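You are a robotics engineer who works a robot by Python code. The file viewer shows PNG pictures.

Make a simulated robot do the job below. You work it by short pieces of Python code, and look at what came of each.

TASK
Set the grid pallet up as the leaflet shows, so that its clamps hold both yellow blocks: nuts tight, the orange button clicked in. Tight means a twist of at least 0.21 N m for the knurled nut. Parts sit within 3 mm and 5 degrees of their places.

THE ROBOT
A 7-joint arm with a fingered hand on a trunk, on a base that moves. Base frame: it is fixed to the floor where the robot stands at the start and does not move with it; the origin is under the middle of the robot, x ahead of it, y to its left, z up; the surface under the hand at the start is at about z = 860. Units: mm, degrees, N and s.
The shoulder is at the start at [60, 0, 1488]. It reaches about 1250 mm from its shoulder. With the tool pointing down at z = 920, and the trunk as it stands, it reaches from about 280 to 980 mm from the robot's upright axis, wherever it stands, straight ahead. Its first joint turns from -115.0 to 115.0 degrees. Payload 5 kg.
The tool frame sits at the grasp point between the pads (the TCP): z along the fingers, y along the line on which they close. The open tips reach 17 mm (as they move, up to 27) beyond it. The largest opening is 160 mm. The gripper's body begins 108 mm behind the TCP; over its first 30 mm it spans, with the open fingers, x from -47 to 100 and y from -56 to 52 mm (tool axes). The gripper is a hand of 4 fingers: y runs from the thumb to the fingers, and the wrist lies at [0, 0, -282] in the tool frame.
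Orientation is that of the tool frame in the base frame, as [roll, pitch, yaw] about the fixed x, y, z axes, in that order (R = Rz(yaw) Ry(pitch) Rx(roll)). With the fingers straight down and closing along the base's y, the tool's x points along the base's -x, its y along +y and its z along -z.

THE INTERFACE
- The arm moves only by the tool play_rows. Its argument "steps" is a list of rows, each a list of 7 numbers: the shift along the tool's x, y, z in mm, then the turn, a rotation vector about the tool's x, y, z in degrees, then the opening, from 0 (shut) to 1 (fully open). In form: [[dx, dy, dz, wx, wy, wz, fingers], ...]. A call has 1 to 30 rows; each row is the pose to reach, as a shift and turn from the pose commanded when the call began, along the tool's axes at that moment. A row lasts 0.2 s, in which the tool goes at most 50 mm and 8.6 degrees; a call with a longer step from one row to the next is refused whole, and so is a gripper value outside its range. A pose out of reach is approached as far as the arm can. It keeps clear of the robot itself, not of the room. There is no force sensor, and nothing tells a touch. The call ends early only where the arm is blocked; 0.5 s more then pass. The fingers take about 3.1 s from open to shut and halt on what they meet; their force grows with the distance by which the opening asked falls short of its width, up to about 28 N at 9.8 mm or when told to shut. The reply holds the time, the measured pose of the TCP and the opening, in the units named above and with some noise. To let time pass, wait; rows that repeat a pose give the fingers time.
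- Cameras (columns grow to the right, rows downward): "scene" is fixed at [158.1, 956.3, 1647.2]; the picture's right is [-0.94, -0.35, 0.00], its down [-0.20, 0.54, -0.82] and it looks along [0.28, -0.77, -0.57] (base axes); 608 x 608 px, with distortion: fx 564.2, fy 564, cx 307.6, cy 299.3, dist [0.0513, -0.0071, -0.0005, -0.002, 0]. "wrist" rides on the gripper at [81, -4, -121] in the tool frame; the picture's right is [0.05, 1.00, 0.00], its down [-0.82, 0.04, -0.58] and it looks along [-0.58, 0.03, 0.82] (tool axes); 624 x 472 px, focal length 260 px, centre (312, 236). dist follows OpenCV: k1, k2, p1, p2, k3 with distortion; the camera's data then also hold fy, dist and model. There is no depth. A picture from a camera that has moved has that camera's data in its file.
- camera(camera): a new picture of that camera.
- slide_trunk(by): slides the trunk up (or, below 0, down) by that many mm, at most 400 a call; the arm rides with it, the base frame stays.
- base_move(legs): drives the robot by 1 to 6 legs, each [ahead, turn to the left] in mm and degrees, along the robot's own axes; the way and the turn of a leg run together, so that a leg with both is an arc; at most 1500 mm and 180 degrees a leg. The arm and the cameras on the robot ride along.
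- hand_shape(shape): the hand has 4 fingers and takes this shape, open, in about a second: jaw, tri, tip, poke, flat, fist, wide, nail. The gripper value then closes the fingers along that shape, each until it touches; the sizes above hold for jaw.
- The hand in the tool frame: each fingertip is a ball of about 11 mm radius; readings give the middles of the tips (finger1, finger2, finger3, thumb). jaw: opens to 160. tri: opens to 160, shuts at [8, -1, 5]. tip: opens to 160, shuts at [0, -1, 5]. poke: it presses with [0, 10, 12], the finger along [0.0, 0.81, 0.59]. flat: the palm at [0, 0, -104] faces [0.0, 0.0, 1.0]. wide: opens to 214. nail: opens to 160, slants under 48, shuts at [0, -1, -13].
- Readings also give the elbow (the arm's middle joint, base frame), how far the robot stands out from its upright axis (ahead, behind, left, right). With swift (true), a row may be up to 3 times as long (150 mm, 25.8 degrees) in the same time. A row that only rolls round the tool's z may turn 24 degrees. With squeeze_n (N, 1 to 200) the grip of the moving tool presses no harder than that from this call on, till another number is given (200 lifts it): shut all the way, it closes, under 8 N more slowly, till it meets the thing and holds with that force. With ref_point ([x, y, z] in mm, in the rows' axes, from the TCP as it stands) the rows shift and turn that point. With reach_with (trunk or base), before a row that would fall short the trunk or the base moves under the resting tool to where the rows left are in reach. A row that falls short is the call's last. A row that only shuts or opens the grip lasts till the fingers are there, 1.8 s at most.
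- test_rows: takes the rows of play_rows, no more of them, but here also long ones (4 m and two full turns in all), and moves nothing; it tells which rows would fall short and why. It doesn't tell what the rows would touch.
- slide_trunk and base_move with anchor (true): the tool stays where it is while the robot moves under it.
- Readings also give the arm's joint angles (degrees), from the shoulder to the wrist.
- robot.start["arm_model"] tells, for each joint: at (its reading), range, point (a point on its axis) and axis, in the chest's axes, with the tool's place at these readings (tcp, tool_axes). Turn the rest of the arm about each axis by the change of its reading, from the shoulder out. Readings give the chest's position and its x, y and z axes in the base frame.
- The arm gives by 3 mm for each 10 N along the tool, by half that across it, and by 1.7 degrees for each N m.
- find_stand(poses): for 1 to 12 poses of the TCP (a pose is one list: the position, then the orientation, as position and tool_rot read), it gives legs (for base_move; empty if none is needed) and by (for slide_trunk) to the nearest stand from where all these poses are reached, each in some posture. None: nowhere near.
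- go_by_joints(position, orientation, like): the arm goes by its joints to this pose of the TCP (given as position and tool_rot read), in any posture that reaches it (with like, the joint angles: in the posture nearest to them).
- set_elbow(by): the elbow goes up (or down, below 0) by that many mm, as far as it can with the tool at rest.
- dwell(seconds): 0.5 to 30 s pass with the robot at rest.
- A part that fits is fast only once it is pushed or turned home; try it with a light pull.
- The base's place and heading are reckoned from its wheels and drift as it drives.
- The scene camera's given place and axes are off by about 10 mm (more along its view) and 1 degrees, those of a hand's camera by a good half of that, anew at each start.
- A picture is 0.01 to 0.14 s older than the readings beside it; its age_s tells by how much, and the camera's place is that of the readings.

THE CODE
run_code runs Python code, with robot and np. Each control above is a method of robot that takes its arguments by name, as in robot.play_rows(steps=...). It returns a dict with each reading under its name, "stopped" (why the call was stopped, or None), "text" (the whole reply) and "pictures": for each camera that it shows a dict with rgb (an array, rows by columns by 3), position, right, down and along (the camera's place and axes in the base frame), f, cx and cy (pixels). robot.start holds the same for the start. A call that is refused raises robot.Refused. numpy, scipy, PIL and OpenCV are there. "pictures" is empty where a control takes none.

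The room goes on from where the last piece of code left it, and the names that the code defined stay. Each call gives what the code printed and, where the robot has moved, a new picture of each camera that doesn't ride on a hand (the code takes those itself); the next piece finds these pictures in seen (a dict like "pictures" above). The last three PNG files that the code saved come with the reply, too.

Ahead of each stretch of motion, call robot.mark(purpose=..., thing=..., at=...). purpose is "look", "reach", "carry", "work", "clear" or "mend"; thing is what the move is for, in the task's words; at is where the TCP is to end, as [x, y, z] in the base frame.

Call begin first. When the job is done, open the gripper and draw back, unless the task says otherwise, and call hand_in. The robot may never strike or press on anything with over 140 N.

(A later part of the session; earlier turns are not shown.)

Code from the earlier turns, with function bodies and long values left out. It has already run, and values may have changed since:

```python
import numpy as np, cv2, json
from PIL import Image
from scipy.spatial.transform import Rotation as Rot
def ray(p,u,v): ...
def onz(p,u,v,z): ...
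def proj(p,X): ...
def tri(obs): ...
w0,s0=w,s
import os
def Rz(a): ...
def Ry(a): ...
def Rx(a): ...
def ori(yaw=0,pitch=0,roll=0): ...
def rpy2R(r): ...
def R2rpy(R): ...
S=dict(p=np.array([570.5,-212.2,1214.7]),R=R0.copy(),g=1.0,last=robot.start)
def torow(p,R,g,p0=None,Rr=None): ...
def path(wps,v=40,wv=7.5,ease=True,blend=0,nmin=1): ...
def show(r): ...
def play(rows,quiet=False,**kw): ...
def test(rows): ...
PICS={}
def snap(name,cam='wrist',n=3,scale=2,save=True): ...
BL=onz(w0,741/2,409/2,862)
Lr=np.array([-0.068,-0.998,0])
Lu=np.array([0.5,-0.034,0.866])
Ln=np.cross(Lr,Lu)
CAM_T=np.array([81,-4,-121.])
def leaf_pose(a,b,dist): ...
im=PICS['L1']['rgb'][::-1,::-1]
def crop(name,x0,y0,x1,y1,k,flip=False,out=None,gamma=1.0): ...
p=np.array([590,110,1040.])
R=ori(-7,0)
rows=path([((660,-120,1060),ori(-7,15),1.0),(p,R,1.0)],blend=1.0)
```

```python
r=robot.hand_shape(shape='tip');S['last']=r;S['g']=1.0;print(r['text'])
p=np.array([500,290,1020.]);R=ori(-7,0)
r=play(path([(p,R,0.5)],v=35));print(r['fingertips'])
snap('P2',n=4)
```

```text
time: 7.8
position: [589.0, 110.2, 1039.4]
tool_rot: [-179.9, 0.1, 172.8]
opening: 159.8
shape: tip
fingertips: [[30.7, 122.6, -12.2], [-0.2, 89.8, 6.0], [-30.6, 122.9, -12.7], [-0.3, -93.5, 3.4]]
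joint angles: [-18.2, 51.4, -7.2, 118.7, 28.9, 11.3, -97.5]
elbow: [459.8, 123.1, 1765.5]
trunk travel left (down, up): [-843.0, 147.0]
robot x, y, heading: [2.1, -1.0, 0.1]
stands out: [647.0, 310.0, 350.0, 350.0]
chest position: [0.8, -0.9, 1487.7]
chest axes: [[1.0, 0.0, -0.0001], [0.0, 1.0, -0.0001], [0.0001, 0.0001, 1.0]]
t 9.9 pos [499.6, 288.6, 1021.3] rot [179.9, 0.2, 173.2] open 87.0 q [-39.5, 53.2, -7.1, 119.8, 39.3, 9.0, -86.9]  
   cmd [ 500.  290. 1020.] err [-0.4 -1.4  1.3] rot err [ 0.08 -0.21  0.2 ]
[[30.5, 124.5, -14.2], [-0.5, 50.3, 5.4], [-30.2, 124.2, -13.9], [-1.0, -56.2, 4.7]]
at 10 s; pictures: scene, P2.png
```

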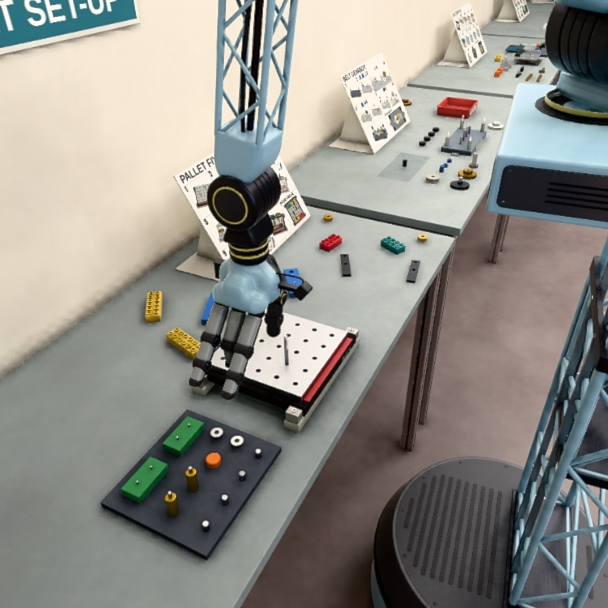

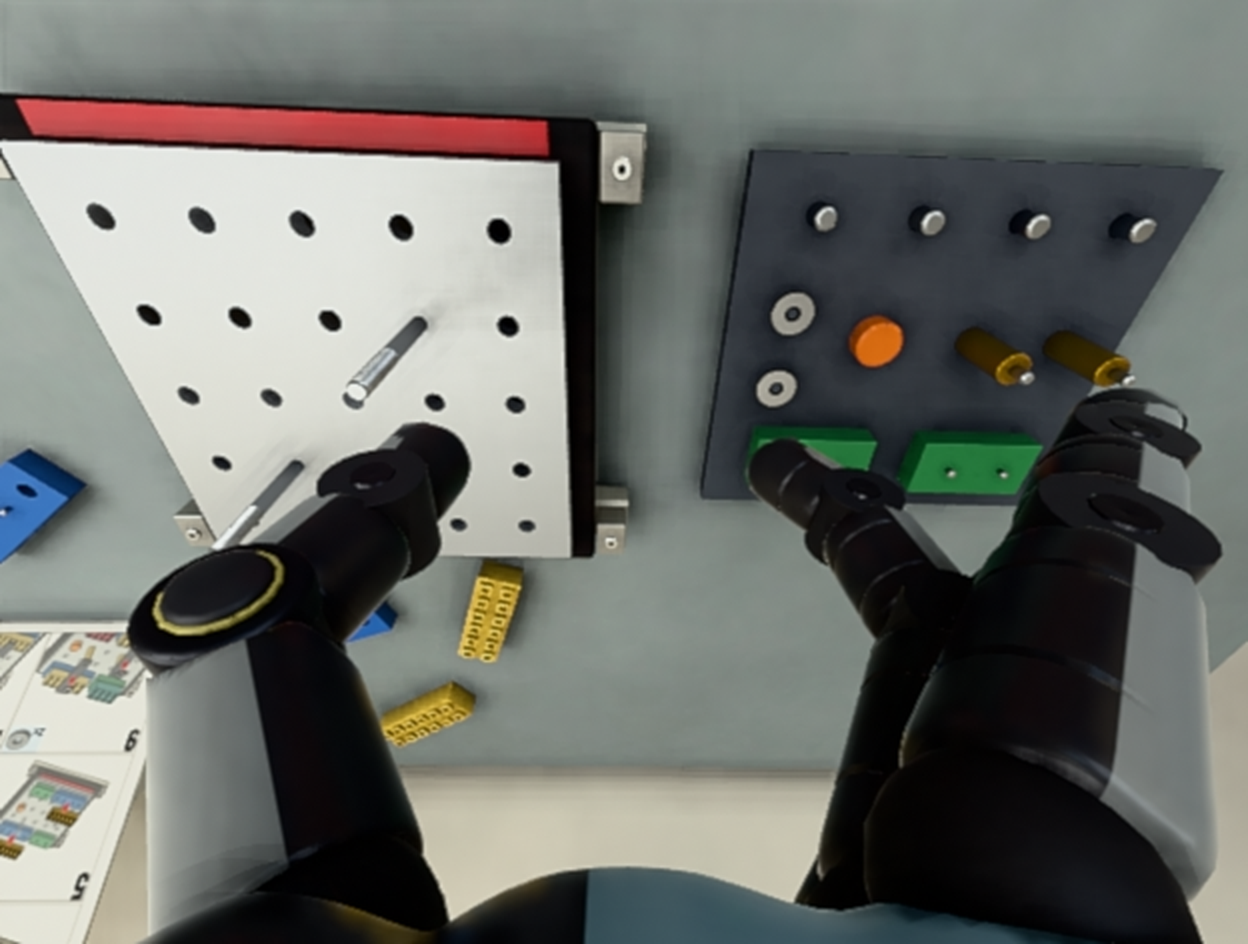

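```python
from scipy import ndimage as ndi
from scipy.optimize import least_squares
w0=dict(w0);w0['avg']=w0['rgb'].astype(np.float32);w0['tp']=np.array(robot.start['position']);w0['tR']=rpy2R(robot.start['tool_rot']);PICS['w0']=w0
s0=dict(s0);s0['avg']=s0['rgb'].astype(np.float32);PICS['s0']=s0
def blob(name,u,v,rad=10,sign=-1):
    g=PICS[name]['avg'].mean(2)
    k=4
    x0,y0=int(round(u))-rad,int(round(v))-rad
    if x0<0 or y0<0 or x0+2*rad>g.shape[1] or y0+2*rad>g.shape[0]:
        g=np.pad(g,20,mode='edge'); a=g[y0+20:y0+20+2*rad,x0+20:x0+20+2*rad]
    else: a=g[y0:y0+2*rad,x0:x0+2*rad]
    a=cv2.resize(a,None,fx=k,fy=k,interpolation=cv2.INTER_CUBIC)
    bg=np.median(np.r_[a[0],a[-1],a[:,0],a[:,-1]])
    c=a[rad*k-3*k:rad*k+3*k,rad*k-3*k:rad*k+3*k]
    fg=c.min() if sign<0 else c.max()
    m=(a<bg*0.6+fg*0.4) if sign<0 else (a>(bg+fg)/2)
    lab,n=ndi.label(ndi.binary_fill_holes(m))
    if n==0: return None
    best=min(range(1,n+1),key=lambda i:np.hypot(*(np.argwhere(lab==i)-rad*k).T).min())
    yy,xx=np.nonzero(lab==best)
    return np.array([x0+(xx.mean()+.5)/k,y0+(yy.mean()+.5)/k,np.sqrt(len(xx)/np.pi)/k])
# (col,row): col 0 = left seen from the robot, row 0 = front
H={'P1':{(4,1):(508,21),(3,1):(617,25),(2,1):(724,29),(0,1):(937,37),(4,2):(517,148),(3,2):(614,151),(2,2):(711,155),(1,2):(807,157),(0,2):(902,160),(4,3):(525,251),(2,3):(701,257),(1,3):(787,259),(0,3):(873,261),(4,4):(532,337),(3,4):(612,339),(2,4):(691,341),(1,4):(771,343),(0,4):(849,344)},
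'P2':{(4,0):(101,216),(3,0):(202,220),(2,0):(301,223),(1,0):(401,227),(0,0):(499,230),(4,1):(149,314),(3,1):(240,317),(2,1):(330,320),(0,1):(508,326),(4,2):(189,396),(3,2):(271,397),(1,2):(434,402),(0,2):(515,404),(4,3):(222,463),(0,3):(521,470),(1,4):(458,524),(0,4):(526,526)},
'w0':{(4,0):(1093,40),(3,0):(1149,52),(2,0):(1204,64),(4,1):(1054,115),(3,1):(1107,126),(2,1):(1159,137),(4,2):(1020,181),(3,2):(1070,191),(2,2):(1119,200),(1,2):(1167,209),(0,2):(1214,218),(4,3):(989,240),(1,3):(1130,265),(0,3):(1175,273),(4,4):(962,293),(3,4):(1007,300),(2,4):(1052,308),(1,4):(1096,315),(0,4):(1139,322)}}
HO={}
for n in H:
    HO[n]={k:blob(n,v[0]/2,v[1]/2,rad=12 if n!='w0' else 7) for k,v in H[n].items()}
def camcorr(p,d):
    Rc=np.stack([p['right'],p['down'],p['along']],1); U,_,Vt=np.linalg.svd(Rc);Rc=U@Vt
    pos=np.array(p['position'])+Rc@d[:3]; Rc=Rc@Rot.from_rotvec(d[3:6],degrees=True).as_matrix()
    q=dict(p);q.update(position=pos,right=Rc[:,0],down=Rc[:,1],along=Rc[:,2]);return q
def grid(g,c,r,dz=0):
    return np.array([g[0],g[1],g[2]+dz])+Rz(g[3])@np.array([(r-2)*g[4],(2-c)*g[4],0])
# free pose per picture first
for n in HO:
    f=lambda d:np.concatenate([proj(camcorr(PICS[n],np.r_[0,0,0,d[4:6],0]),grid([*d[:4],40],*k))[0]-v[:2] for k,v in HO[n].items()])
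    o=least_squares(f,[540,140,895,-7,0,0]);print(n,o.x,np.sqrt(np.mean(o.fun**2)))
for n in PICS:
    p=PICS[n]
    if 'tp' in p: print(n,p['tR'].T@(p['position']-p['tp']),(p['tR'].T@p['along'])*100,(p['tR'].T@p['right'])*100)
```

```text
P1 [526.73 153.26 909.48  -5.55   0.4    0.47] 0.032099622588558106
P2 [528.82 155.01 909.64  -5.6    0.44   0.51] 0.030830698424234085
w0 [523.81 154.1  908.59  -5.65   0.47   0.37] 0.04336743413510744
L1 [  81.25   -3.54 -122.56] [-57.4    3.15  81.83] [ 5.17 99.87 -0.21]
L2 [  80.43   -5.08 -120.18] [-57.61   3.33  81.67] [ 5.42 99.85 -0.25]
P1 [  80.91   -3.72 -122.03] [-57.79   3.09  81.56] [ 5.18 99.86 -0.11]
P2 [  80.3    -3.57 -121.59] [-57.47   2.91  81.78] [ 5.1  99.87  0.04]
w0 [  80.7   -5.7 -120.6] [-57.66   3.2   81.64] [ 5.15 99.87 -0.26]
at 10 s; pictures: none, as the robot has not moved
```

```python
def f(x,names=('P1','P2','w0')):
    g=x[:5];d=x[5:11]
    res=[np.concatenate([proj(camcorr(PICS[n],d),grid(g,*k))[0]-v[:2] for k,v in HO[n].items()]) for n in names]
    return np.concatenate(res+[d[:3]*0.01])
o=least_squares(f,[527,154,905,-5.6,40,0,0,0,0,0,0]);print(o.x,np.sqrt(np.mean(o.fun**2)))
print(o.fun[:36].reshape(-1,2).mean(0),o.fun[36:70].reshape(-1,2).mean(0),o.fun[70:-3].reshape(-1,2).mean(0))
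print(open('now.json').read()[:1500]); print(os.listdir('pics')[:10])
for n in HO: 
    p=camcorr(PICS[n],o.x[5:])
    print(n,[round(v[2]*((grid(o.x,*k)-p['position'])@p['along'])/259.7*2,1) for k,v in HO[n].items()])
```

```text
[515.35 163.7  910.93  -6.32  40.05   9.5   -8.89  -8.52   0.5    0.09   0.63] 0.053455009482332054
[0.   0.01] [-0. -0.] [-0.  0.]
{"scene": "pics/038_scene"}
['024_wrist.json', '001_scene.png', '029_wrist.png', '034_wrist.json', '016_wrist.json', '007_wrist.png', '005_wrist.json', '020_wrist.png', '000_scene.png', '036_wrist.png']
P1 [np.float64(11.3), np.float64(11.3), np.float64(11.3), np.float64(11.2), np.float64(10.5), np.float64(10.6), np.float64(10.6), np.float64(10.6), np.float64(10.6), np.float64(10.0), np.float64(9.9), np.float64(10.0), np.float64(9.9), np.float64(9.2), np.float64(9.2), np.float64(9.3), np.float64(9.4), np.float64(9.4)]
P2 [np.float64(10.3), np.float64(10.3), np.float64(10.1), np.float64(10.1), np.float64(10.1), np.float64(9.5), np.float64(9.5), np.float64(9.5), np.float64(9.5), np.float64(9.1), np.float64(9.1), np.float64(9.0), np.float64(8.9), np.float64(8.4), np.float64(8.6), np.float64(8.0), np.float64(8.0)]
w0 [np.float64(11.0), np.float64(10.9), np.float64(10.8), np.float64(10.4), np.float64(10.2), np.float64(10.4), np.float64(10.3), np.float64(10.1), np.float64(9.9), np.float64(9.8), np.float64(9.8), np.float64(9.6), np.float64(9.4), np.float64(9.2), np.float64(9.5), np.float64(9.3), np.float64(9.2), np.float64(9.0), np.float64(9.2)]
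at 10 s; pictures: none, as the robot has not moved
```

```python
def overlay(name,x0,y0,x1,y1,k,pts=(),circ=(),lines=(),out=None,gamma=1.0,gridstep=None):
    a=PICS[name]['avg'][y0:y1,x0:x1]
    a=np.clip(cv2.resize(a,None,fx=k,fy=k,interpolation=cv2.INTER_CUBIC),0,255)
    a=np.ascontiguousarray((255*(a/255)**gamma).astype(np.uint8))
    T=lambda u,v:(int(round(((u-x0)*k-.5)*16)),int(round(((v-y0)*k-.5)*16)))
    if gridstep:
        for u in range((x0//gridstep+1)*gridstep,x1,gridstep):
            cv2.line(a,((u-x0)*k,0),((u-x0)*k,10),(255,0,255),1);cv2.putText(a,str(u),((u-x0)*k-12,24),0,.45,(255,0,255),1)
        for v in range((y0//gridstep+1)*gridstep,y1,gridstep):
            cv2.line(a,(0,(v-y0)*k),(10,(v-y0)*k),(255,0,255),1);cv2.putText(a,str(v),(12,(v-y0)*k+5),0,.45,(255,0,255),1)
    for u,v in pts: cv2.circle(a,T(u,v),2*16,(255,0,0),-1,cv2.LINE_AA,4)
    for u,v,r_ in circ: cv2.circle(a,T(u,v),int(r_*k*16),(0,255,0),1,cv2.LINE_AA,4)
    for i,L in enumerate(lines):
        col=(255,0,255)
        if isinstance(L,tuple): L,col=L
        cv2.polylines(a,[np.array([T(*q) for q in L],np.int32)],False,col,1,cv2.LINE_AA,4)
    Image.fromarray(a).save(out or name+'o.png'); return a
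def sphere_outline(p,C,r,n=60):
    o=np.array(p['position']);d=C-o;L=np.linalg.norm(d);d/=L
    a=np.cross(d,[0.3,0.2,1]);a/=np.linalg.norm(a);b=np.cross(d,a)
    cc=C-d*r*r/L;rr=r*np.sqrt(1-r*r/L/L);t=np.linspace(0,2*np.pi,n)
    return proj(p,cc+rr*(np.outer(np.cos(t),a)+np.outer(np.sin(t),b)))
D=np.array([0,0,0,0.45,0.3,0.5])
for n in ('P1','P2'):
    p=camcorr(PICS[n],D)
    overlay(n,100,160,624,300,3,lines=[sphere_outline(p,p['tp']+p['tR']@np.array(t),11) for t in p['tips']],gamma=0.5)
```

```text
at 10 s; pictures: P1o.png, P2o.png
```

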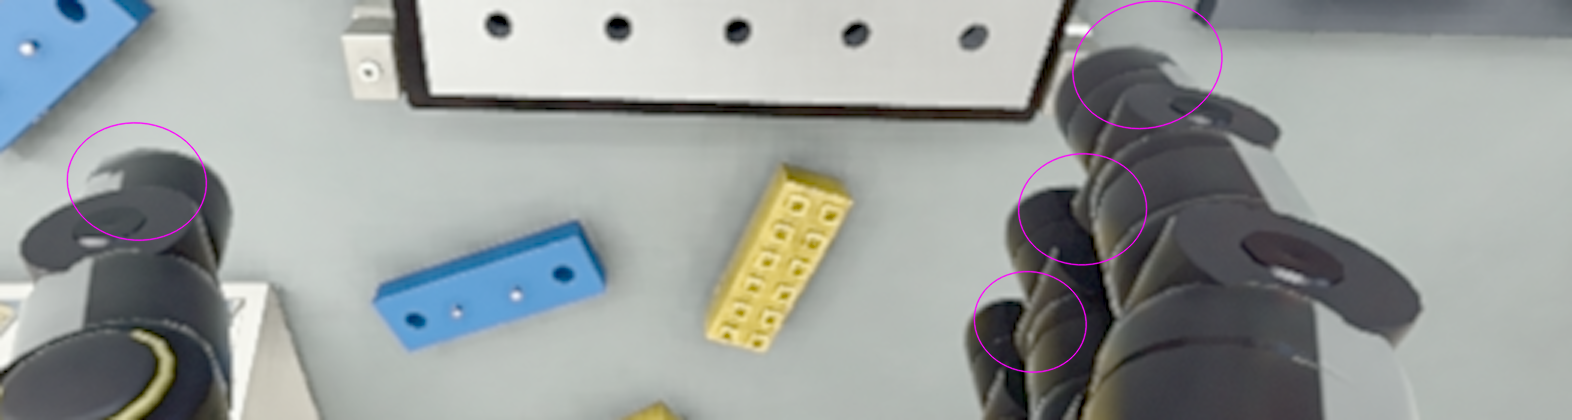

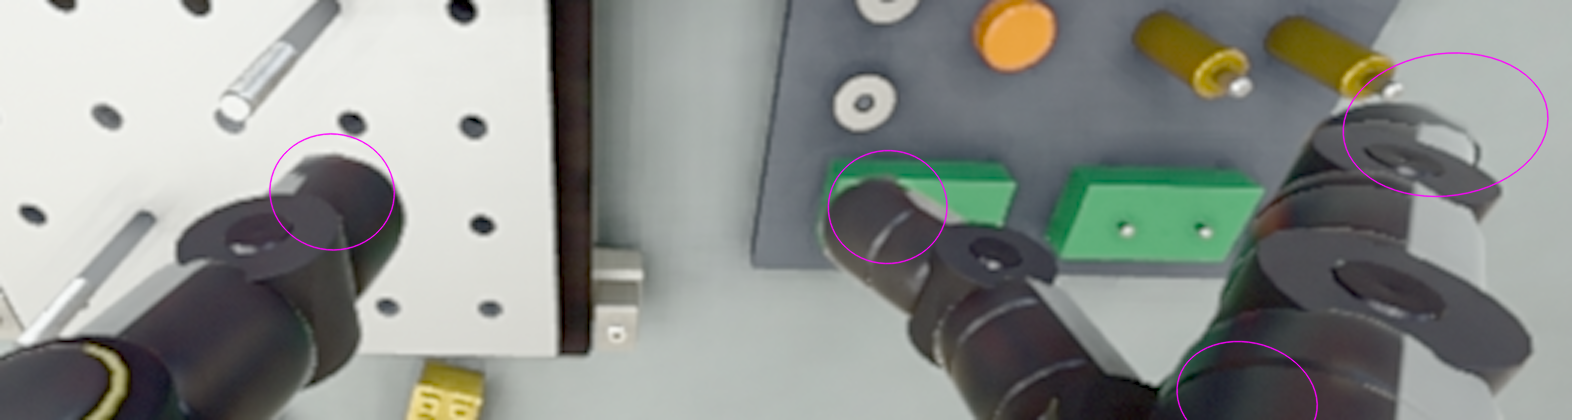

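```python
def rect(name,p,O,ex,ey,W,Hh,res=2.0):
    xs=(np.arange(int(W*res))+.5)/res;ys=(np.arange(int(Hh*res))+.5)/res
    X,Y=np.meshgrid(xs,ys);P=O+X[...,None]*ex+Y[...,None]*ey
    uv=proj(p,P.reshape(-1,3)).reshape(*X.shape,2).astype(np.float32)-.5
    return cv2.remap(PICS[name]['avg'],uv[...,0],uv[...,1],cv2.INTER_CUBIC,borderValue=0)
D=np.array([0,-5,-7,0.45,0.3,0.5])
O=BL+310*Lu-10*Lr
ims={n:rect(n,camcorr(PICS[n],D),O,Lr,-Lu,440,330) for n in ('w0','L1','L2','P1')}
Image.fromarray(np.clip(np.vstack([np.hstack([ims['w0'],ims['L1']]),np.hstack([ims['L2'],ims['P1']])]),0,255).astype(np.uint8)).save('r.png')
```

```text
at 10 s; pictures: r.png
```

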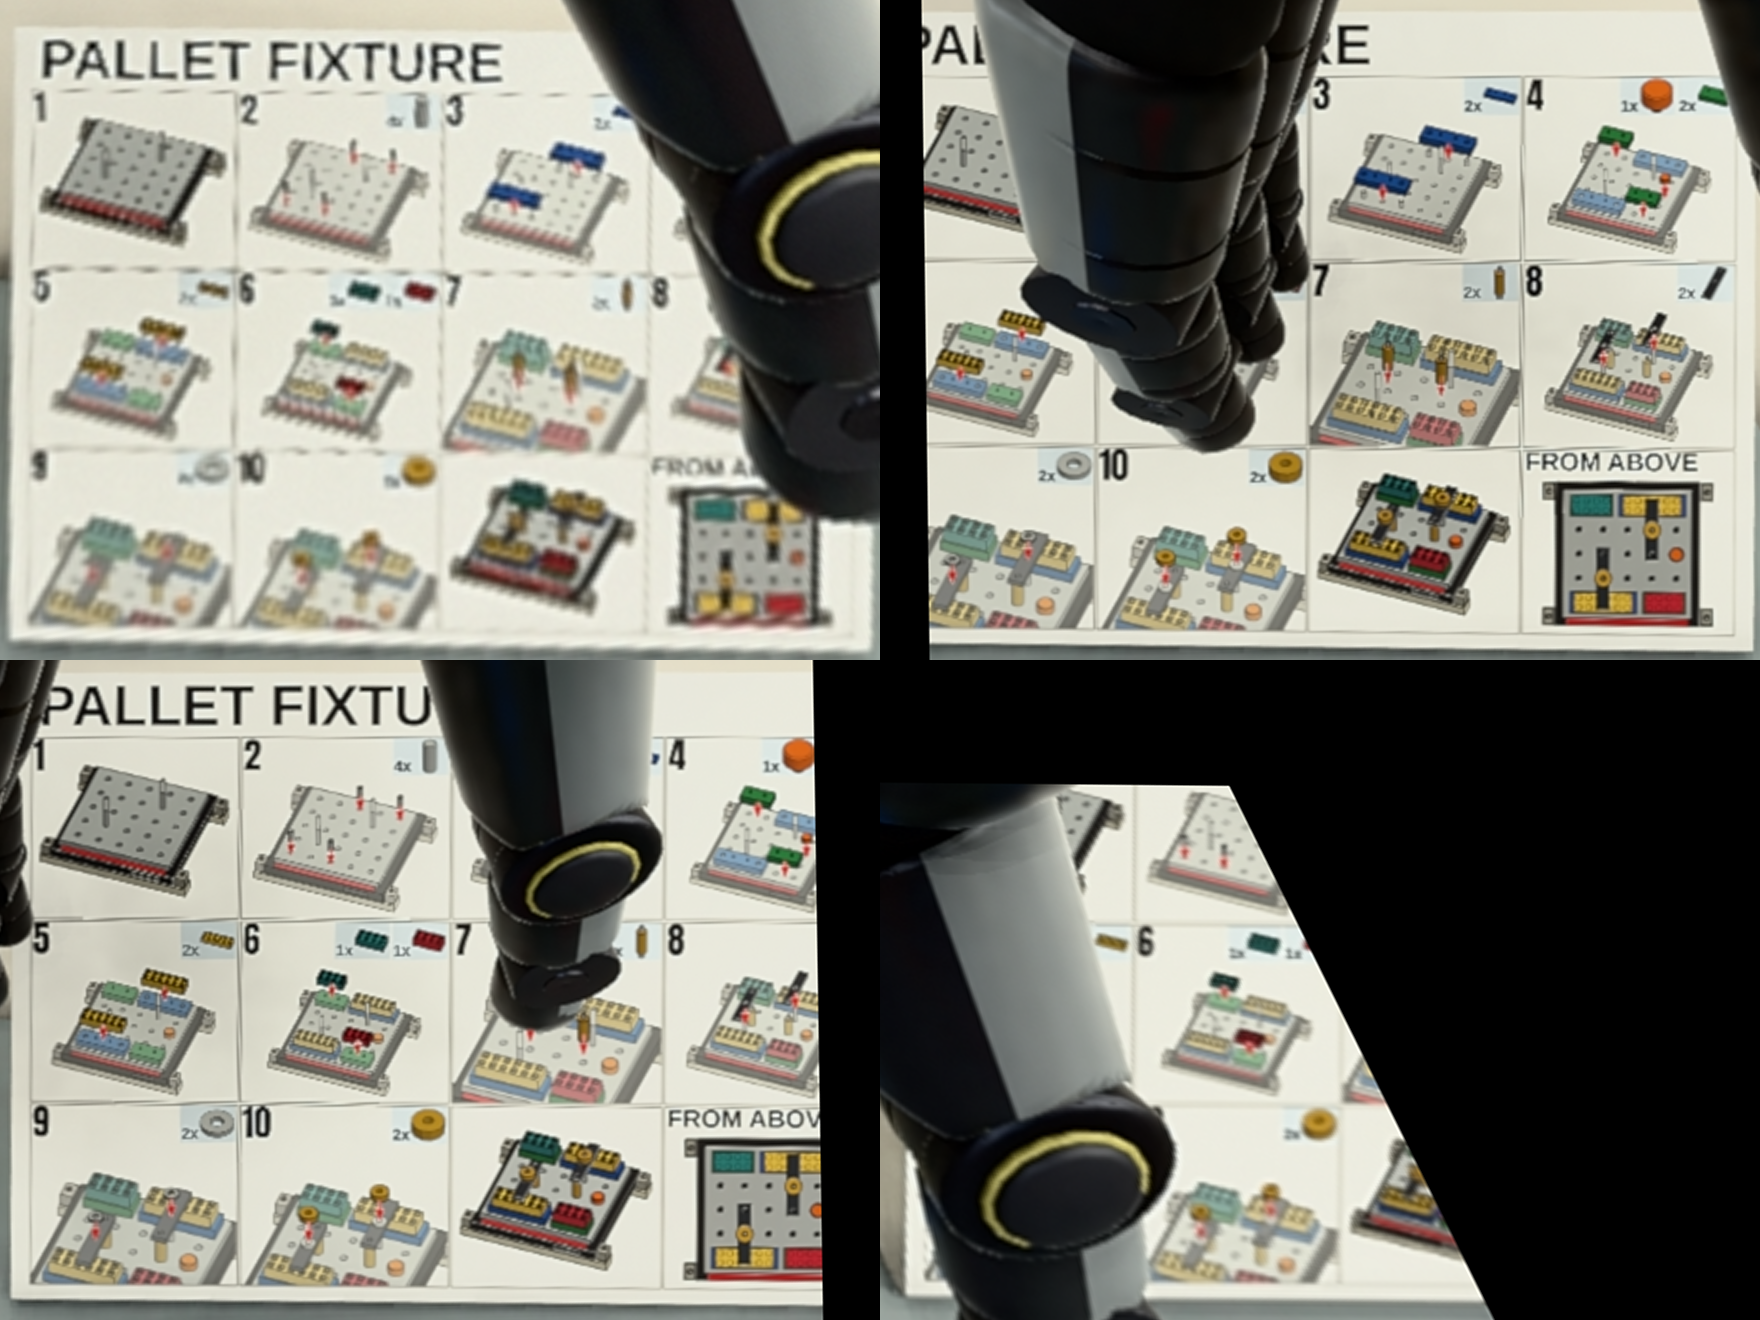

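```python
feat=[(125,165,'w0 L2'),(340,190,'w0 L2'),(120,370,'w0 L2'),(345,370,'w0 L2 P1'),(540,545,'w0 L1 L2'),(340,565,'w0 L1 L2 P1'),(130,565,'w0 L1 L2'),(540,195,'w0 L1'),(545,395,'w0 L1'),(100,50,'w0 L2'),(330,50,'w0 L2'),(422,466,'w0 L1 L2 P1'),(740,370,'L1 L2'),(730,560,'L1 L2'),(740,190,'L1 L2'),(385,285,'w0 L2 P1'),(212,466,'w0 L1 L2')]
G={n:cv2.GaussianBlur(ims[n].mean(2).astype(np.float32),(0,0),2.0) for n in ims}
LF=[]
for x,y,ns in feat:
    ns=ns.split(); ref='L2' if 'L2' in ns else 'L1'
    h=45 if y not in(466,285,50) else 26
    T=G[ref][y-h:y+h,x-h:x+h]; ob={}
    for n in ns:
        if n==ref: xy=np.array([x,y],float)
        else:
            m=22;Gp=np.pad(G[n],40,mode='edge')
            c=cv2.matchTemplate(Gp[40+y-h-m:40+y+h+m,40+x-h-m:40+x+h+m],T,cv2.TM_CCOEFF_NORMED)
            _,mx,_,(i,j)=cv2.minMaxLoc(c)
            if mx<0.85 or min(i,j)<1 or max(i,j)>2*m-1: print('bad',x,y,n,mx);continue
            di=.5*(c[j,i-1]-c[j,i+1])/(c[j,i-1]-2*c[j,i]+c[j,i+1]);dj=.5*(c[j-1,i]-c[j+1,i])/(c[j-1,i]-2*c[j,i]+c[j+1,i])
            xy=np.array([x+i+di-m,y+j+dj-m])
        ob[n]=proj(camcorr(PICS[n],D),O+xy[0]/2*Lr-xy[1]/2*Lu)[0]
    if len(ob)>1: LF.append((O+x/2*Lr-y/2*Lu,ob))
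names=['w0','L1','L2','P1','P2']
def f2(x,sp,sr):
    g=np.r_[x[:4],40];d=x[4:10];e=x[10:10+6*5].reshape(5,6);X=x[40:].reshape(-1,3)
    C={n:camcorr(PICS[n],d+e[i]) for i,n in enumerate(names)}
    res=[np.concatenate([proj(C[n],grid(g,*k))[0]-v[:2] for k,v in HO[n].items()])/0.06 for n in HO]
    for Xi,(_,ob) in zip(X,LF):
        res+= [(proj(C[n],Xi)[0]-uv)/0.12 for n,uv in ob.items()]
    res+=[d[:3]/7,e[:,:3].ravel()/sp,e[:,3:].ravel()/sr]
    return np.concatenate(res)
for sp,sr in((0.01,0.002),(0.3,0.05),(0.6,0.1)):
    o=least_squares(f2,np.r_[527,154,905,-5.6,D,np.zeros(30),np.array([a for a,_ in LF]).ravel()],args=(sp,sr))
    cov=np.linalg.inv(o.jac.T@o.jac)
    print(o.x[:10],np.sqrt(np.diag(cov))[:10],2*o.cost,len(o.fun)-len(o.x));print(o.x[10:40].reshape(5,6))
```

```text
bad 540 545 L1 0.9882444739341736
bad 340 565 L1 0.9891632795333862
bad 130 565 L1 0.9815472960472107
bad 422 466 L1 0.9906988143920898
bad 740 370 L1 0.987836480140686
bad 730 560 L1 0.9915062189102173
bad 740 190 L1 0.9902687668800354
bad 212 466 L1 0.9762089848518372
[517.26 163.62 915.1   -6.32   9.53  -4.99 -10.61   0.5    0.09   0.63] [0.38 0.53 0.33 0.01 0.55 0.45 0.2  0.02 0.01 0.01] 222.89638288212814 123
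[[ 0.    0.   -0.   -0.    0.   -0.  ]
 [-0.    0.    0.   -0.   -0.    0.  ]
 [ 0.   -0.    0.    0.    0.    0.  ]
 [ 0.02 -0.01 -0.    0.    0.    0.  ]
 [-0.02  0.01  0.   -0.   -0.   -0.  ]]
[518.99 163.68 914.43  -6.37   9.94  -4.24  -9.2    0.46   0.02   0.66] [1.1  4.33 1.21 0.06 4.36 1.2  0.98 0.04 0.05 0.06] 68.76982471756568 123
[[ 0.37  0.19 -0.44  0.01 -0.03 -0.05]
 [-0.05  0.1   0.04 -0.01 -0.01 -0.  ]
 [ 0.04 -0.22  0.04  0.05 -0.01  0.06]
 [-0.01 -0.09  0.02 -0.03  0.    0.02]
 [-0.32  0.01  0.34 -0.02  0.04 -0.03]]
[519.28 158.97 912.89  -6.32   5.33  -4.75  -7.72   0.47   0.04   0.62] [1.76 5.66 1.98 0.1  5.68 1.91 1.72 0.06 0.09 0.09] 55.337544757077026 123
[[ 0.39  0.2  -0.7   0.   -0.05 -0.06]
 [ 0.04  0.08  0.09 -0.01  0.   -0.01]
 [ 0.16 -0.3   0.04  0.1  -0.01  0.08]
 [-0.04 -0.03  0.13 -0.06  0.    0.02]
 [-0.5   0.02  0.39 -0.03  0.05 -0.03]]
at 10 s; pictures: none, as the robot has not moved
```

```python
def edge_arc(name,c,r0,r1,a0,a1,n=25,sign=1,chan=None):
    g=PICS[name]['avg'].mean(2) if chan is None else chan(PICS[name]['avg'])
    out=[]
    for a in np.radians(np.linspace(a0,a1,n)):
        rs=np.arange(r0,r1,0.1);u=c[0]+rs*np.cos(a);v=c[1]+rs*np.sin(a)
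        pr=ndi.map_coordinates(g,[v-.5,u-.5],order=3,mode='nearest')
        dg=ndi.gaussian_filter1d(pr,4,order=1)*sign
        i=np.argmax(dg);out.append((u[i],v[i]))
    return np.array(out)
arcs=[('P2',1,(391,237),120,310),('P2',3,(213,232),250,400),('P1',3,(157,231),260,400),('P1',0,(473,197),140,290),('P1',1,(453,242),150,270),('P1',2,(438,277),150,280)]
E=[(n,i,edge_arc(n,c,12,28,a0,a1)) for n,i,c,a0,a1 in arcs]
nomtips={'P1':[[30.2,89.8,6.9],[0,89.8,6.8],[-30,89.8,6.8],[-0.2,-92.1,4.2]],'P2':[[30.5,124.5,-14],[-0.3,50.3,5.4],[-30.2,124.2,-13.9],[-0.5,-56.2,4.7]]}
def toolpose(p):
    # tool pose from the camera pose that comes with a picture
    Rc=np.stack([p['right'],p['down'],p['along']],1);U,_,Vt=np.linalg.svd(Rc);Rt=U@Vt@RCT.T
    return np.array(p['position'])-Rt@CAM_T,Rt
ms=[PICS[n]['tR'].T@np.stack([PICS[n][k] for k in('right','down','along')],1) for n in names]
RCT=Rot.from_matrix(np.array(ms)).mean().as_matrix();CAM_T=np.mean([PICS[n]['tR'].T@(PICS[n]['position']-PICS[n]['tp']) for n in names],0);print(CAM_T,RCT*100)
def f3(x):
    d=np.r_[x[:3],0.47,0.05,0.63];res=[]
    for n,i,e in E:
        p=camcorr(PICS[n],d);tp,tR=toolpose(PICS[n]);C=tp+tR@np.array(nomtips[n][i])
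        for u,v in e:
            o_,dd=ray(p,u,v);res.append(np.linalg.norm(np.cross(C-o_,dd))-(x[3] if i<3 else x[4]))
    return np.array(res)
o=least_squares(f3,[0,-5,-7,11,11],loss='soft_l1',f_scale=0.3);print(o.x,np.sqrt(np.mean(o.fun**2)));print(o.fun.reshape(6,-1)[:,::3])
D=np.r_[o.x[:3],0.47,0.05,0.63]
for n in ('P1','P2'):
    p=camcorr(PICS[n],D);tp,tR=toolpose(PICS[n])
    overlay(n,110,160,520,310,4,pts=np.vstack([e for m,i,e in E if m==n]),lines=[sphere_outline(p,tp+tR@np.array(t),o.x[3+(i==3)]) for i,t in enumerate(nomtips[n])],gamma=0.5)
```

```text
[  80.72   -4.32 -121.39] [[  5.21 -81.59 -57.59]
 [ 99.86   4.16   3.13]
 [ -0.16 -57.67  81.7 ]]
[ 1.95 -5.35 -6.98 10.16 12.94] 0.670038683907707
[[-1.33 -1.51 -0.93 -0.36  0.38  0.8   0.97  1.26  1.64]
 [ 0.87  0.41 -0.31 -0.44 -0.66 -0.91 -0.86 -1.28 -1.1 ]
 [ 0.02  0.13  0.29  0.31  0.29  0.17  0.13  0.22  1.16]
 [ 1.03  0.09  0.06 -0.16  0.02  0.01 -0.35 -0.25  0.  ]
 [ 0.94  0.16 -0.04 -0.16  0.03  0.02 -0.16 -0.19 -0.17]
 [ 1.47  0.38 -0.04 -0.04  0.03 -0.13 -0.11 -0.13 -0.35]]
at 10 s; pictures: P1o.png, P2o.png
```

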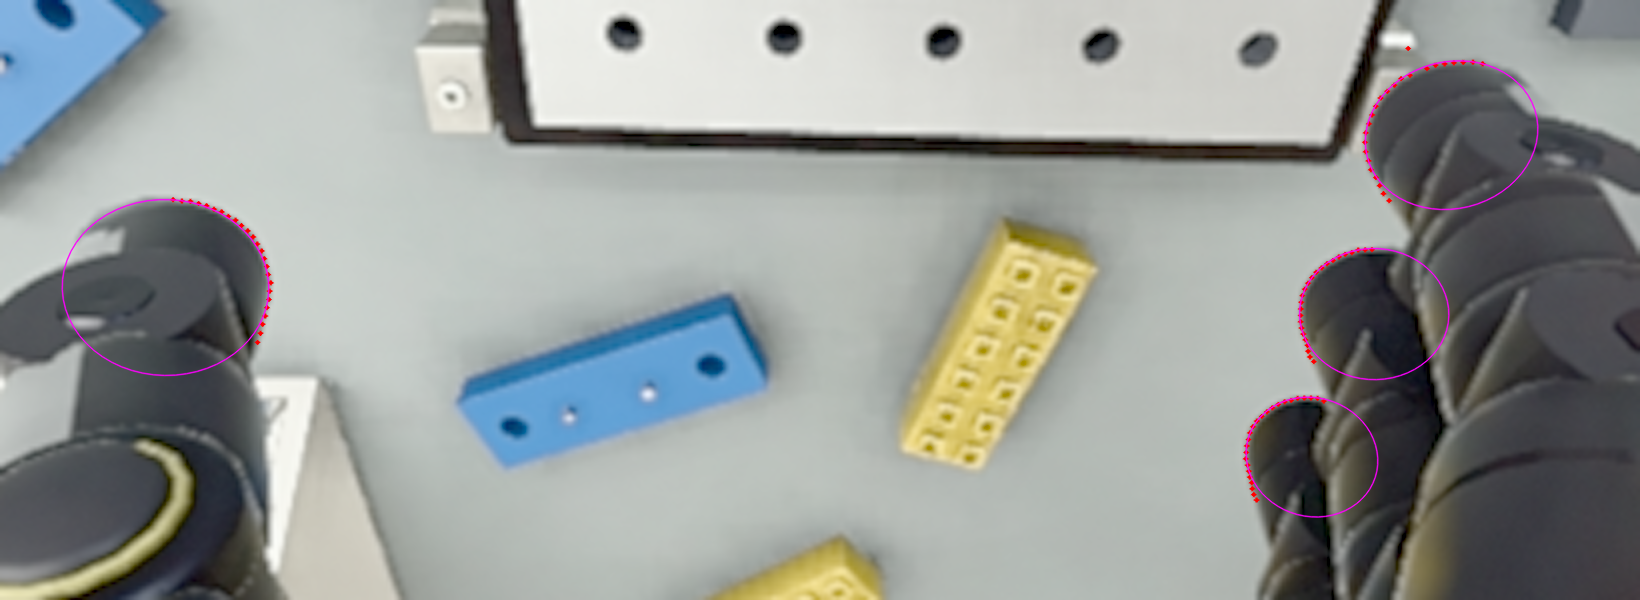

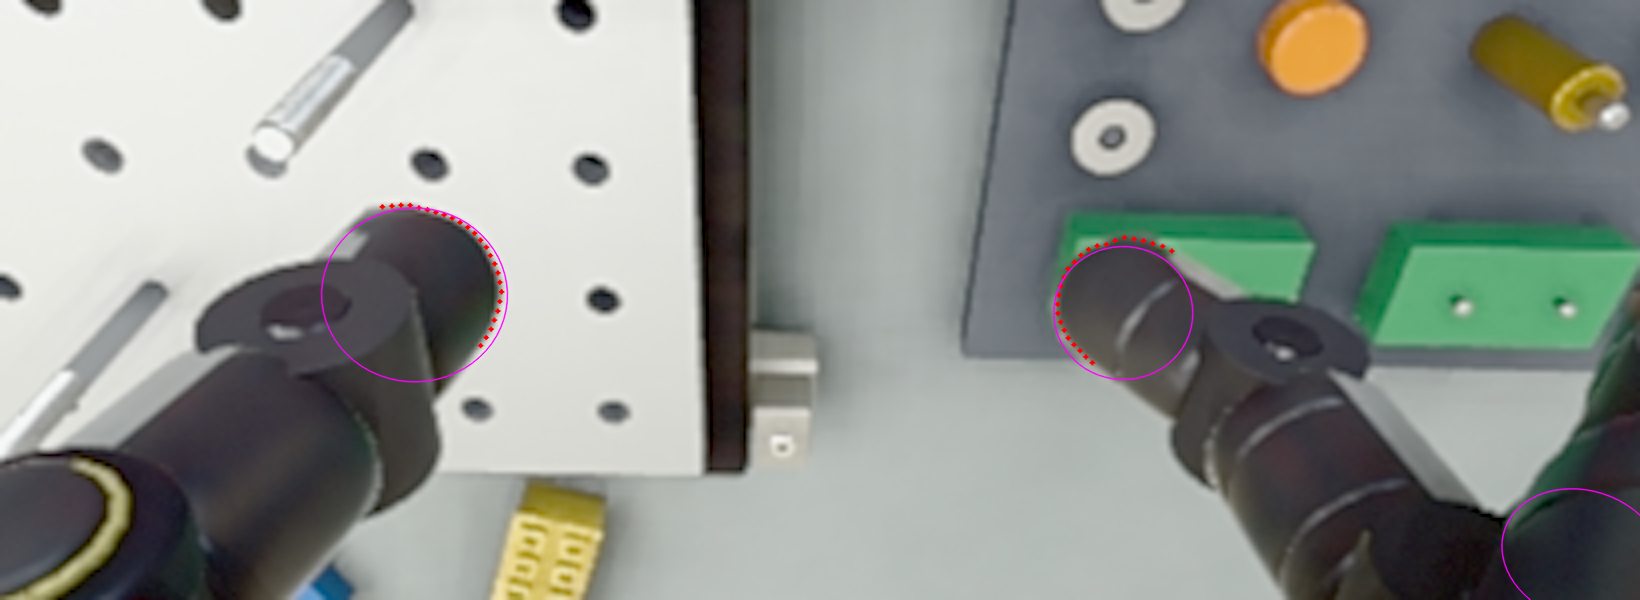

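```python
def fitall(names,D0,sd=(1,1,1),sp=0.3,sr=0.05,verbose=True):
    N=len(names)
    def f(x):
        g=np.r_[x[:4],40];d=x[4:10];e=x[10:].reshape(N,6)
        res=[np.concatenate([proj(camcorr(PICS[n],d+e[i]),np.array([grid(g,*k) for k in HO[n]])).ravel()-np.array([v[:2] for v in HO[n].values()]).ravel()])/0.08 for i,n in enumerate(names)]
        return np.concatenate(res+[(d[:3]-D0[:3])/np.array(sd),e[:,:3].ravel()/sp,e[:,3:].ravel()/sr])
    o=least_squares(f,np.r_[520,156,912,-6.3,D0,np.zeros(6*N)])
    if verbose: print('grid',o.x[:4],'D',o.x[4:10],'chi2',2*o.cost,len(o.fun)-len(o.x));print(o.x[10:].reshape(N,6))
    return np.r_[o.x[:4],40],o.x[4:10]
Dtip=D.copy()
GR,D=fitall(['w0','P1','P2'],Dtip)
sh={(0,0):(591,767),(1,0):(611,741),(2,0):(629,716),(3,0):(647,692),(4,0):(664,670),(0,1):(554,754),(2,1):(594,704),(3,1):(612,681),(4,1):(629,659),(0,2):(517,741),(1,2):(537,716),(2,2):(558,693),(4,2):(595,649),(0,3):(481,728),(1,3):(503,704),(2,3):(523,681),(4,3):(562,638),(0,4):(447,716),(1,4):(469,693),(2,4):(490,670),(3,4):(510,649)}
SH={k:blob('s0',v[0]/2,v[1]/2,rad=5) for k,v in sh.items()}
o=least_squares(lambda d:np.r_[np.concatenate([proj(camcorr(s0,d),grid(GR,*k))[0]-v[:2] for k,v in SH.items()])/0.1,d[:3]/15],np.zeros(6));DS=o.x;print(DS,np.sqrt(np.mean(o.fun**2))*.1)
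sc=camcorr(s0,DS)
cam=lambda n:camcorr(PICS[n],DS if 'dist' in PICS[n] else D)
for n,a,b in [('d1',(825,218),(516,903)),('d2',(932,223),(484,948)),('d3',(1037,226),(449,995)),('d4',(1141,230),(411,1047)),('w1',(793,314),(473,881)),('w2',(776,388),(433,865)),('or',(878,343),(426,917)),('p1',(1026,378),(380,936)),('p2',(1129,380),(338,986)),('trayc',(752,150),(563,897)),('trayc',(1222,170),(414,1112)),('trayc',(703,498),(375,820)),('gp',(951,473),(302,935)),('gp',(1002,474),(274,964)),('stud',(355,394),(571,674))]:
    print(n,*tri([(cam('P2'),a[0]/2,a[1]/2),(sc,b[0]/2,b[1]/2)]))
print('stud2',*tri([(cam('P1'),611/2,299/2),(sc,540/2,608/2)]))
print([grid(GR,*k) for k in[(0,0),(2,0),(2,4),(4,4),(1,1),(3,3)]])
```

```text
grid [519.17 156.02 912.06  -6.23] D [ 2.09 -5.17 -6.86  0.44  0.11  0.53] chi2 29.98155465586431 101
[[ 0.18  0.04 -0.21  0.03 -0.01 -0.  ]
 [ 0.19  0.08  0.07 -0.03 -0.01  0.03]
 [-0.36 -0.11  0.16 -0.    0.02 -0.02]]
[ 5.95  4.38  6.26 -0.25 -0.48  0.05] 0.039648337519591535
d1 [459.1  388.83 881.95] [0.2, 0.2]
d2 [464.68 438.96 881.66] [0.2, 0.2]
d3 [469.98 488.16 882.32] [0.2, 0.2]
d4 [475.43 537.55 882.59] [0.2, 0.2]
w1 [503.83 379.39 881.03] [0.6, 0.6]
w2 [545.35 374.72 880.24] [0.3, 0.3]
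or [523.48 426.71 880.18] [0.7, 0.7]
p1 [529.79 481.71 918.83] [0.3, 0.3]
p2 [535.29 531.8  918.69] [0.7, 0.7]
trayc [430.52 356.76 865.62] [0.1, 0.1]
trayc [454.28 574.64 869.16] [0.4, 0.4]
trayc [628.05 336.39 869.42] [0.3, 0.3]
gp [605.25 482.95 889.52] [0.2, 0.2]
gp [609.29 514.41 889.52] [0.5, 0.5]
stud [486.59 196.47 976.32] [0.4, 0.4]
stud2 [554.95 111.65 978.26] [0.2, 0.2]
[array([448.32, 244.23, 912.06]), array([439.64, 164.7 , 912.06]), array([598.7 , 147.34, 912.06]), array([590.02,  67.81, 912.06]), array([483.75, 200.12, 912.06]), array([554.6 , 111.92, 912.06])]
at 10 s; pictures: none, as the robot has not moved
```

```python
PY=-6.25
p=np.array([459.1,388.8,935.]);R=ori(PY,0)
robot.mark(purpose='reach',thing='dowel',at=[459,389,887])
r=play(path([((470,360,990),R,0.3),(p,R,24/160)],v=22,blend=1.2));print(r['fingertips'])
snap('T1',n=4)
print(toolpose(PICS['T1'])[0])
overlay('T1',230,110,480,290,6,gamma=0.7,gridstep=20)
```

```text
t 12.0 pos [457.8, 388.5, 935.2] rot [-180.0, 0.0, 173.7] open 27.2 q [-48.9, 63.9, -5.4, 110.6, 41.2, 7.4, -78.1]  
   cmd [459.1 388.8 935. ] err [-1.3 -0.3  0.2] rot err [-0.    0.   -0.05]
[[30.5, 124.5, -14.2], [-0.6, 20.9, 4.6], [-30.2, 124.2, -13.9], [0.2, -23.6, 3.6]]
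[457.49 387.28 934.5 ]
at 12 s; pictures: scene, T1.png, T1o.png
```

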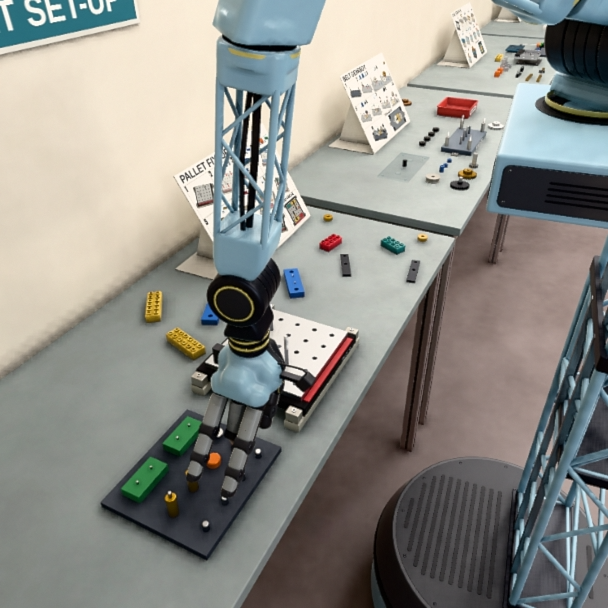

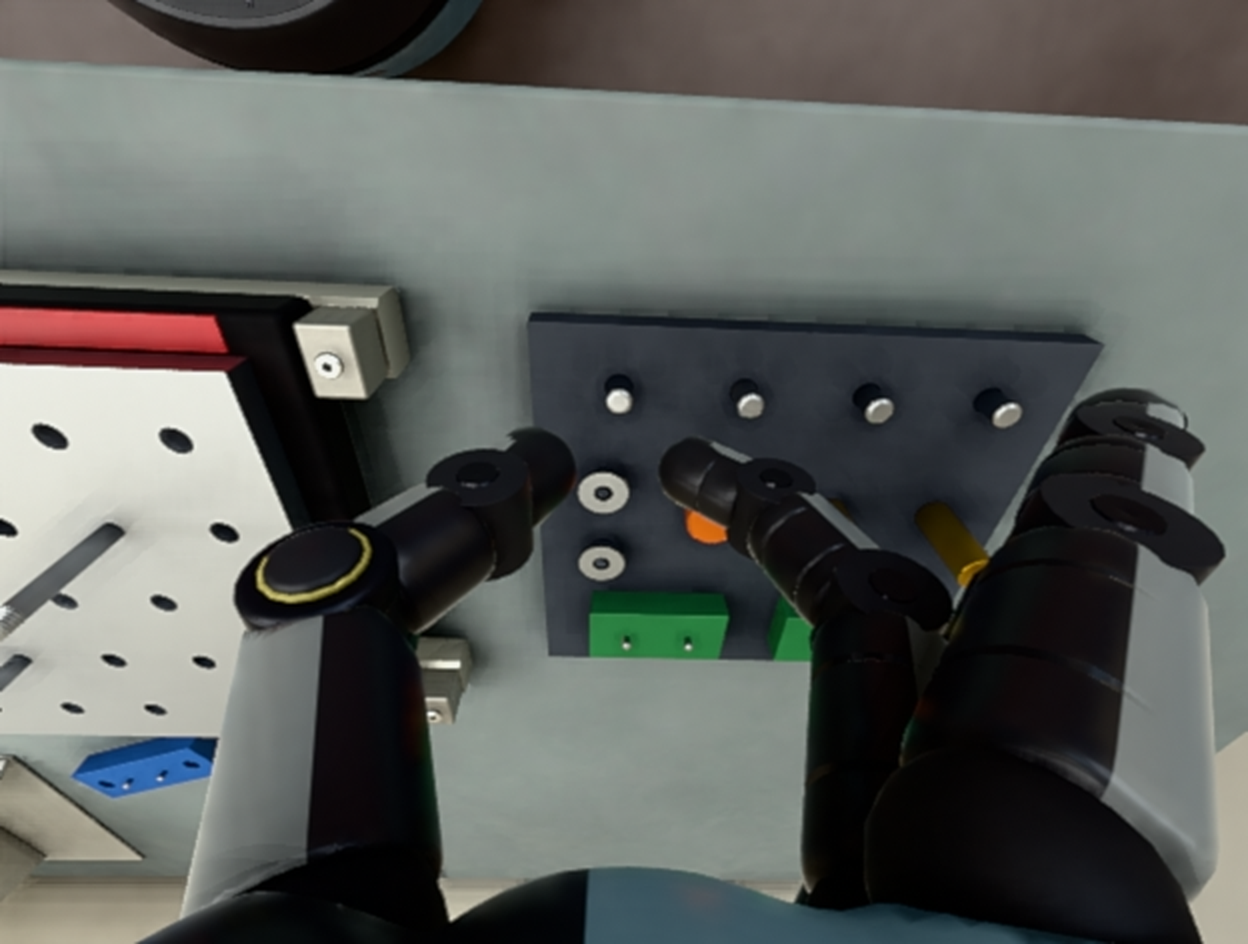

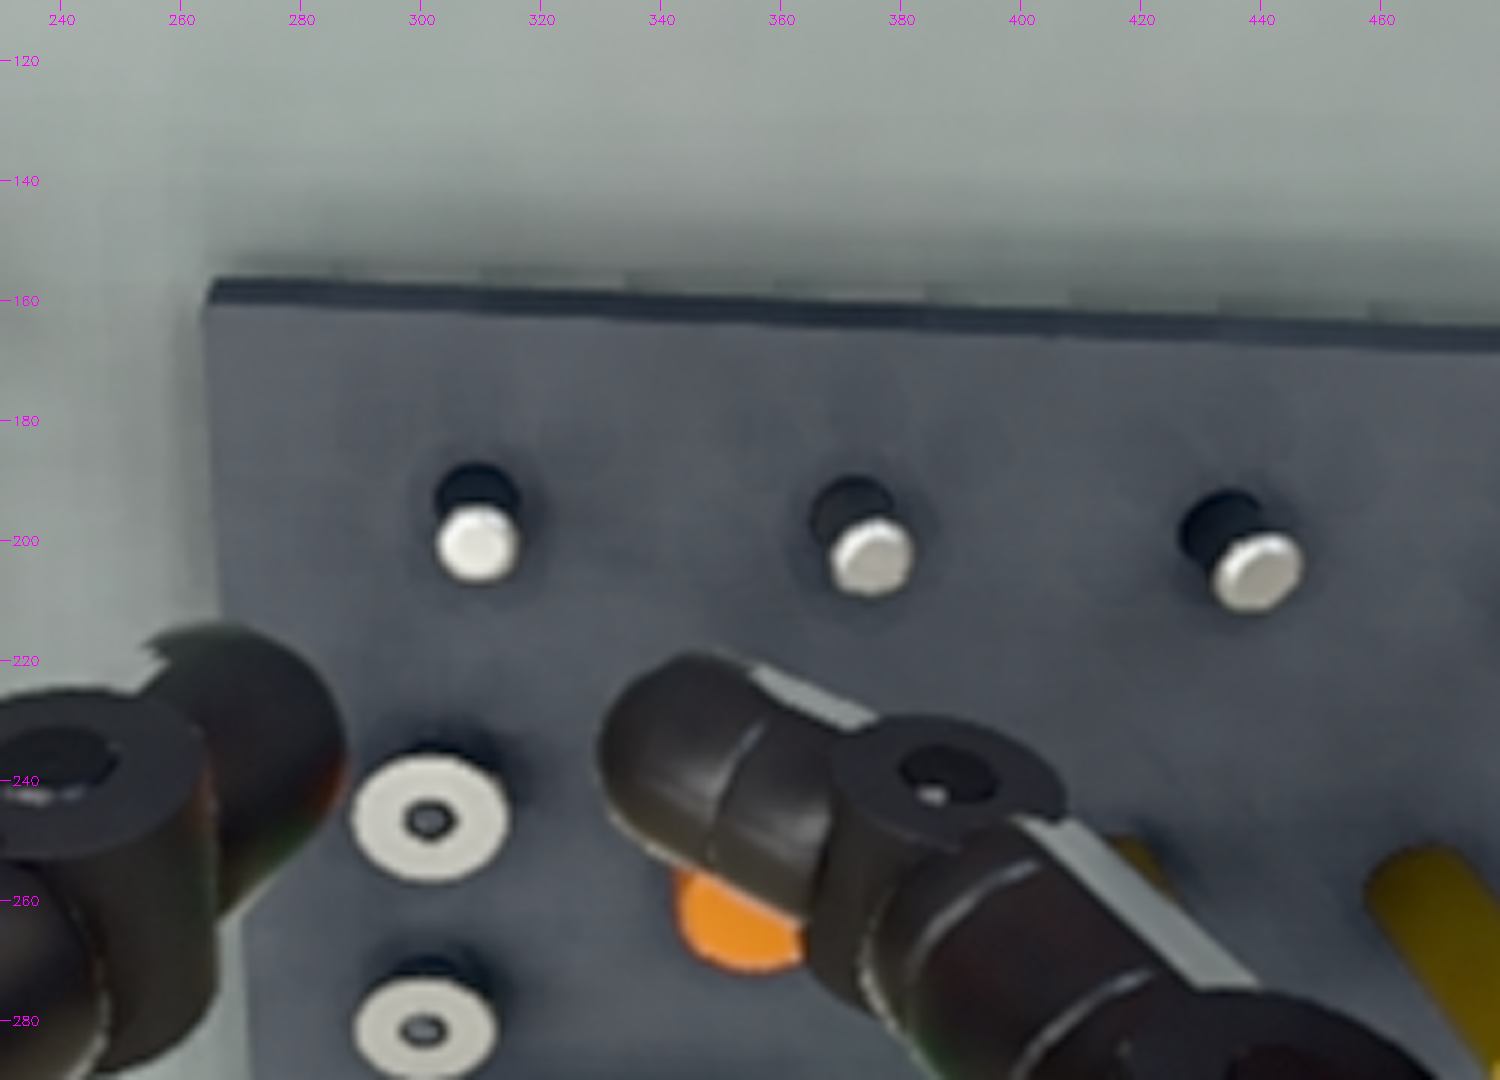

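```python
def autoholes(name,skip=((1,1),(3,3)),only=None,tol=2.5):
    p=cam(name);out={}
    for c in range(5):
        for r_ in range(5):
            if (c,r_) in skip or (only is not None and (c,r_) not in only): continue
            C=grid(GR,c,r_);u,v=proj(p,C)[0]
            dep=(C-p['position'])@p['along']
            if dep<30: continue
            t=np.linspace(0,2*np.pi,36,endpoint=False);cs=np.c_[np.cos(t),np.sin(t),0*t]
            ring=proj(p,C+8.5*cs);inn=proj(p,C+2.0*cs)
            if ring.min()<1 or ring[:,0].max()>623 or ring[:,1].max()>471: continue
            g=PICS[name]['avg'].mean(2);smp=lambda q:ndi.map_coordinates(g,[q[:,1]-.5,q[:,0]-.5],order=1)
            a=smp(ring);b=smp(inn)
            if a.min()<0.8*np.median(a) or np.median(a)<90 or b.mean()>0.6*np.median(a): continue
            e=circ_edges(name,C,5.1,1,2.2)
            cc,rr,rms=circ_fit([(name,e)],C,5.1,fixz=True)
            if rms<0.16 and abs(rr-5.1)<0.5 and np.linalg.norm(cc-C)<tol: out[(c,r_)]=np.r_[proj(p,cc)[0],rr]
    return out
def circ_edges(name,C,r,sign,band=2.0,a0=0,a1=360,n=48,chan=None,ax=None,p=None):
    p=p or cam(name);g=PICS[name]['avg'].mean(2) if chan is None else chan(PICS[name]['avg']);out=[]
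    gs=ndi.spline_filter(g,3)
    for a in np.radians(np.linspace(a0,a1,n,endpoint=False)):
        rs=np.arange(max(r-band,0.2),r+band,0.04);uv=proj(p,C+np.outer(rs,[np.cos(a),np.sin(a),0]))
        pr=ndi.map_coordinates(gs,[uv[:,1]-.5,uv[:,0]-.5],order=3,mode='nearest',prefilter=False)
        dg=ndi.gaussian_filter1d(pr,4,order=1,mode='nearest');dg=dg*sign if sign else abs(dg)
        i=np.argmax(dg)
        if 2<i<len(rs)-3: out.append(uv[i])
    return np.array(out).reshape(-1,2)
def rays(p,uv):
    uv=np.atleast_2d(uv)
    if 'dist' in p: return np.array([ray(p,*q)[1] for q in uv])
    d=np.outer((uv[:,0]-p['cx'])/p['f'],p['right'])+np.outer((uv[:,1]-p['cy'])/p['f'],p['down'])+p['along']
    return d/np.linalg.norm(d,axis=1)[:,None]
def onzs(p,uv,z):
    d=rays(p,uv);o=np.array(p['position']);return o+d*((z-o[2])/d[:,2])[:,None]
def circ_fit(obs,C,r,fixz=False,fixr=False):
    cs=[(cam(n),e) for n,e in obs if len(e)]
    if not cs or sum(len(e) for _,e in cs)<6: return C,r,9
    def f(x):
        z=C[2] if fixz else x[2];rr=r if fixr else x[3]
        return np.concatenate([np.linalg.norm(onzs(p,e,z)[:,:2]-x[:2],axis=1)-rr for p,e in cs])
    o=least_squares(f,np.r_[C,r],loss='soft_l1',f_scale=0.1)
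    return np.r_[o.x[:2],C[2] if fixz else o.x[2]],(r if fixr else o.x[3]),float(np.sqrt(np.mean(o.fun**2)))
def circle(names,C,r,sign,band=2.0,it=2,fixz=False,fixr=False,**kw):
    C=np.array(C,float)
    for i in range(it):
        obs=[(n,circ_edges(n,C,r,sign,band if i==0 else min(band,1.3),**kw)) for n in names]
        C,r,rms=circ_fit(obs,C,r,fixz,fixr)
    return C,r,rms
for n in ('P1','P2','T1'):
    h=autoholes(n);print(n,len(h),np.mean([v[2] for v in h.values()]));HO[n]=h
GR,D=fitall(['w0','P1','P2','T1'],Dtip)
DW=[]
for C in [(459.1,388.8,882),(464.7,439,882),(470,488.2,882),(475.4,537.6,882)]:
    c=circle(['P2','T1'],C,4.8,-1);print(c);DW.append(c[0])
for C in [(503.8,379.4,881),(545.35,374.7,880.5)]: print(circle(['P2','T1'],C,11,-1))
print(tri([(cam('P2'),1222/2,170/2),(cam('T1'),1103/2,345/2)]),tri([(cam('P2'),703/2,498/2),(cam('T1'),549/2,656/2)]),tri([(cam('P2'),752/2,150/2),(cam('T1'),230+213/6,110+280/6)]))
def cyl(p,C,r,z0,z1,col=(255,0,255)):
    t=np.linspace(0,2*np.pi,50);cs=np.c_[np.cos(t),np.sin(t),0*t]*r
    return [(proj(p,np.r_[C[:2],z]+cs),col) for z in (z0,z1)]
p=cam('T1');L=[]
for c in DW: L+=cyl(p,c,5,869,c[2])
overlay('T1',290,175,460,225,10,lines=L,gamma=0.5)
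```

```text
P1 15 4.765852336477155
P2 14 4.727128397133053
T1 3 4.852700008510675
grid [519.02 155.79 912.06  -6.19] D [ 1.96 -5.22 -6.89  0.45  0.13  0.5 ] chi2 37.26637467468784 95
[[ 0.09  0.12 -0.18  0.01 -0.02 -0.  ]
 [ 0.04  0.04  0.13 -0.01 -0.    0.03]
 [-0.5  -0.3   0.13  0.    0.01 -0.03]
 [ 0.37  0.14 -0.08 -0.01  0.01  0.01]]
(array([458.4 , 388.52, 883.19]), np.float64(4.731206388090382), 0.4749863185521257)
(array([464.3 , 438.49, 882.53]), np.float64(4.9581511996979915), 0.48490835046711855)
(array([469.7 , 488.1 , 882.35]), np.float64(5.018498845100996), 0.5076305391865049)
(array([475.57, 538.79, 881.29]), np.float64(5.077611066611803), 0.5146865072513698)
(array([502.8 , 378.75, 881.12]), np.float64(10.820705727654866), 0.4250725401632412)
(array([544.78, 374.31, 880.91]), np.float64(10.87585237517718), 0.40391351880584186)
(array([454.43, 575.47, 867.87]), [0.4, 0.4]) (array([626.44, 335.85, 871.32]), [0.4, 0.4]) (array([430.07, 357.01, 862.19]), [0.7, 0.7])
at 12 s; pictures: T1o.png
```

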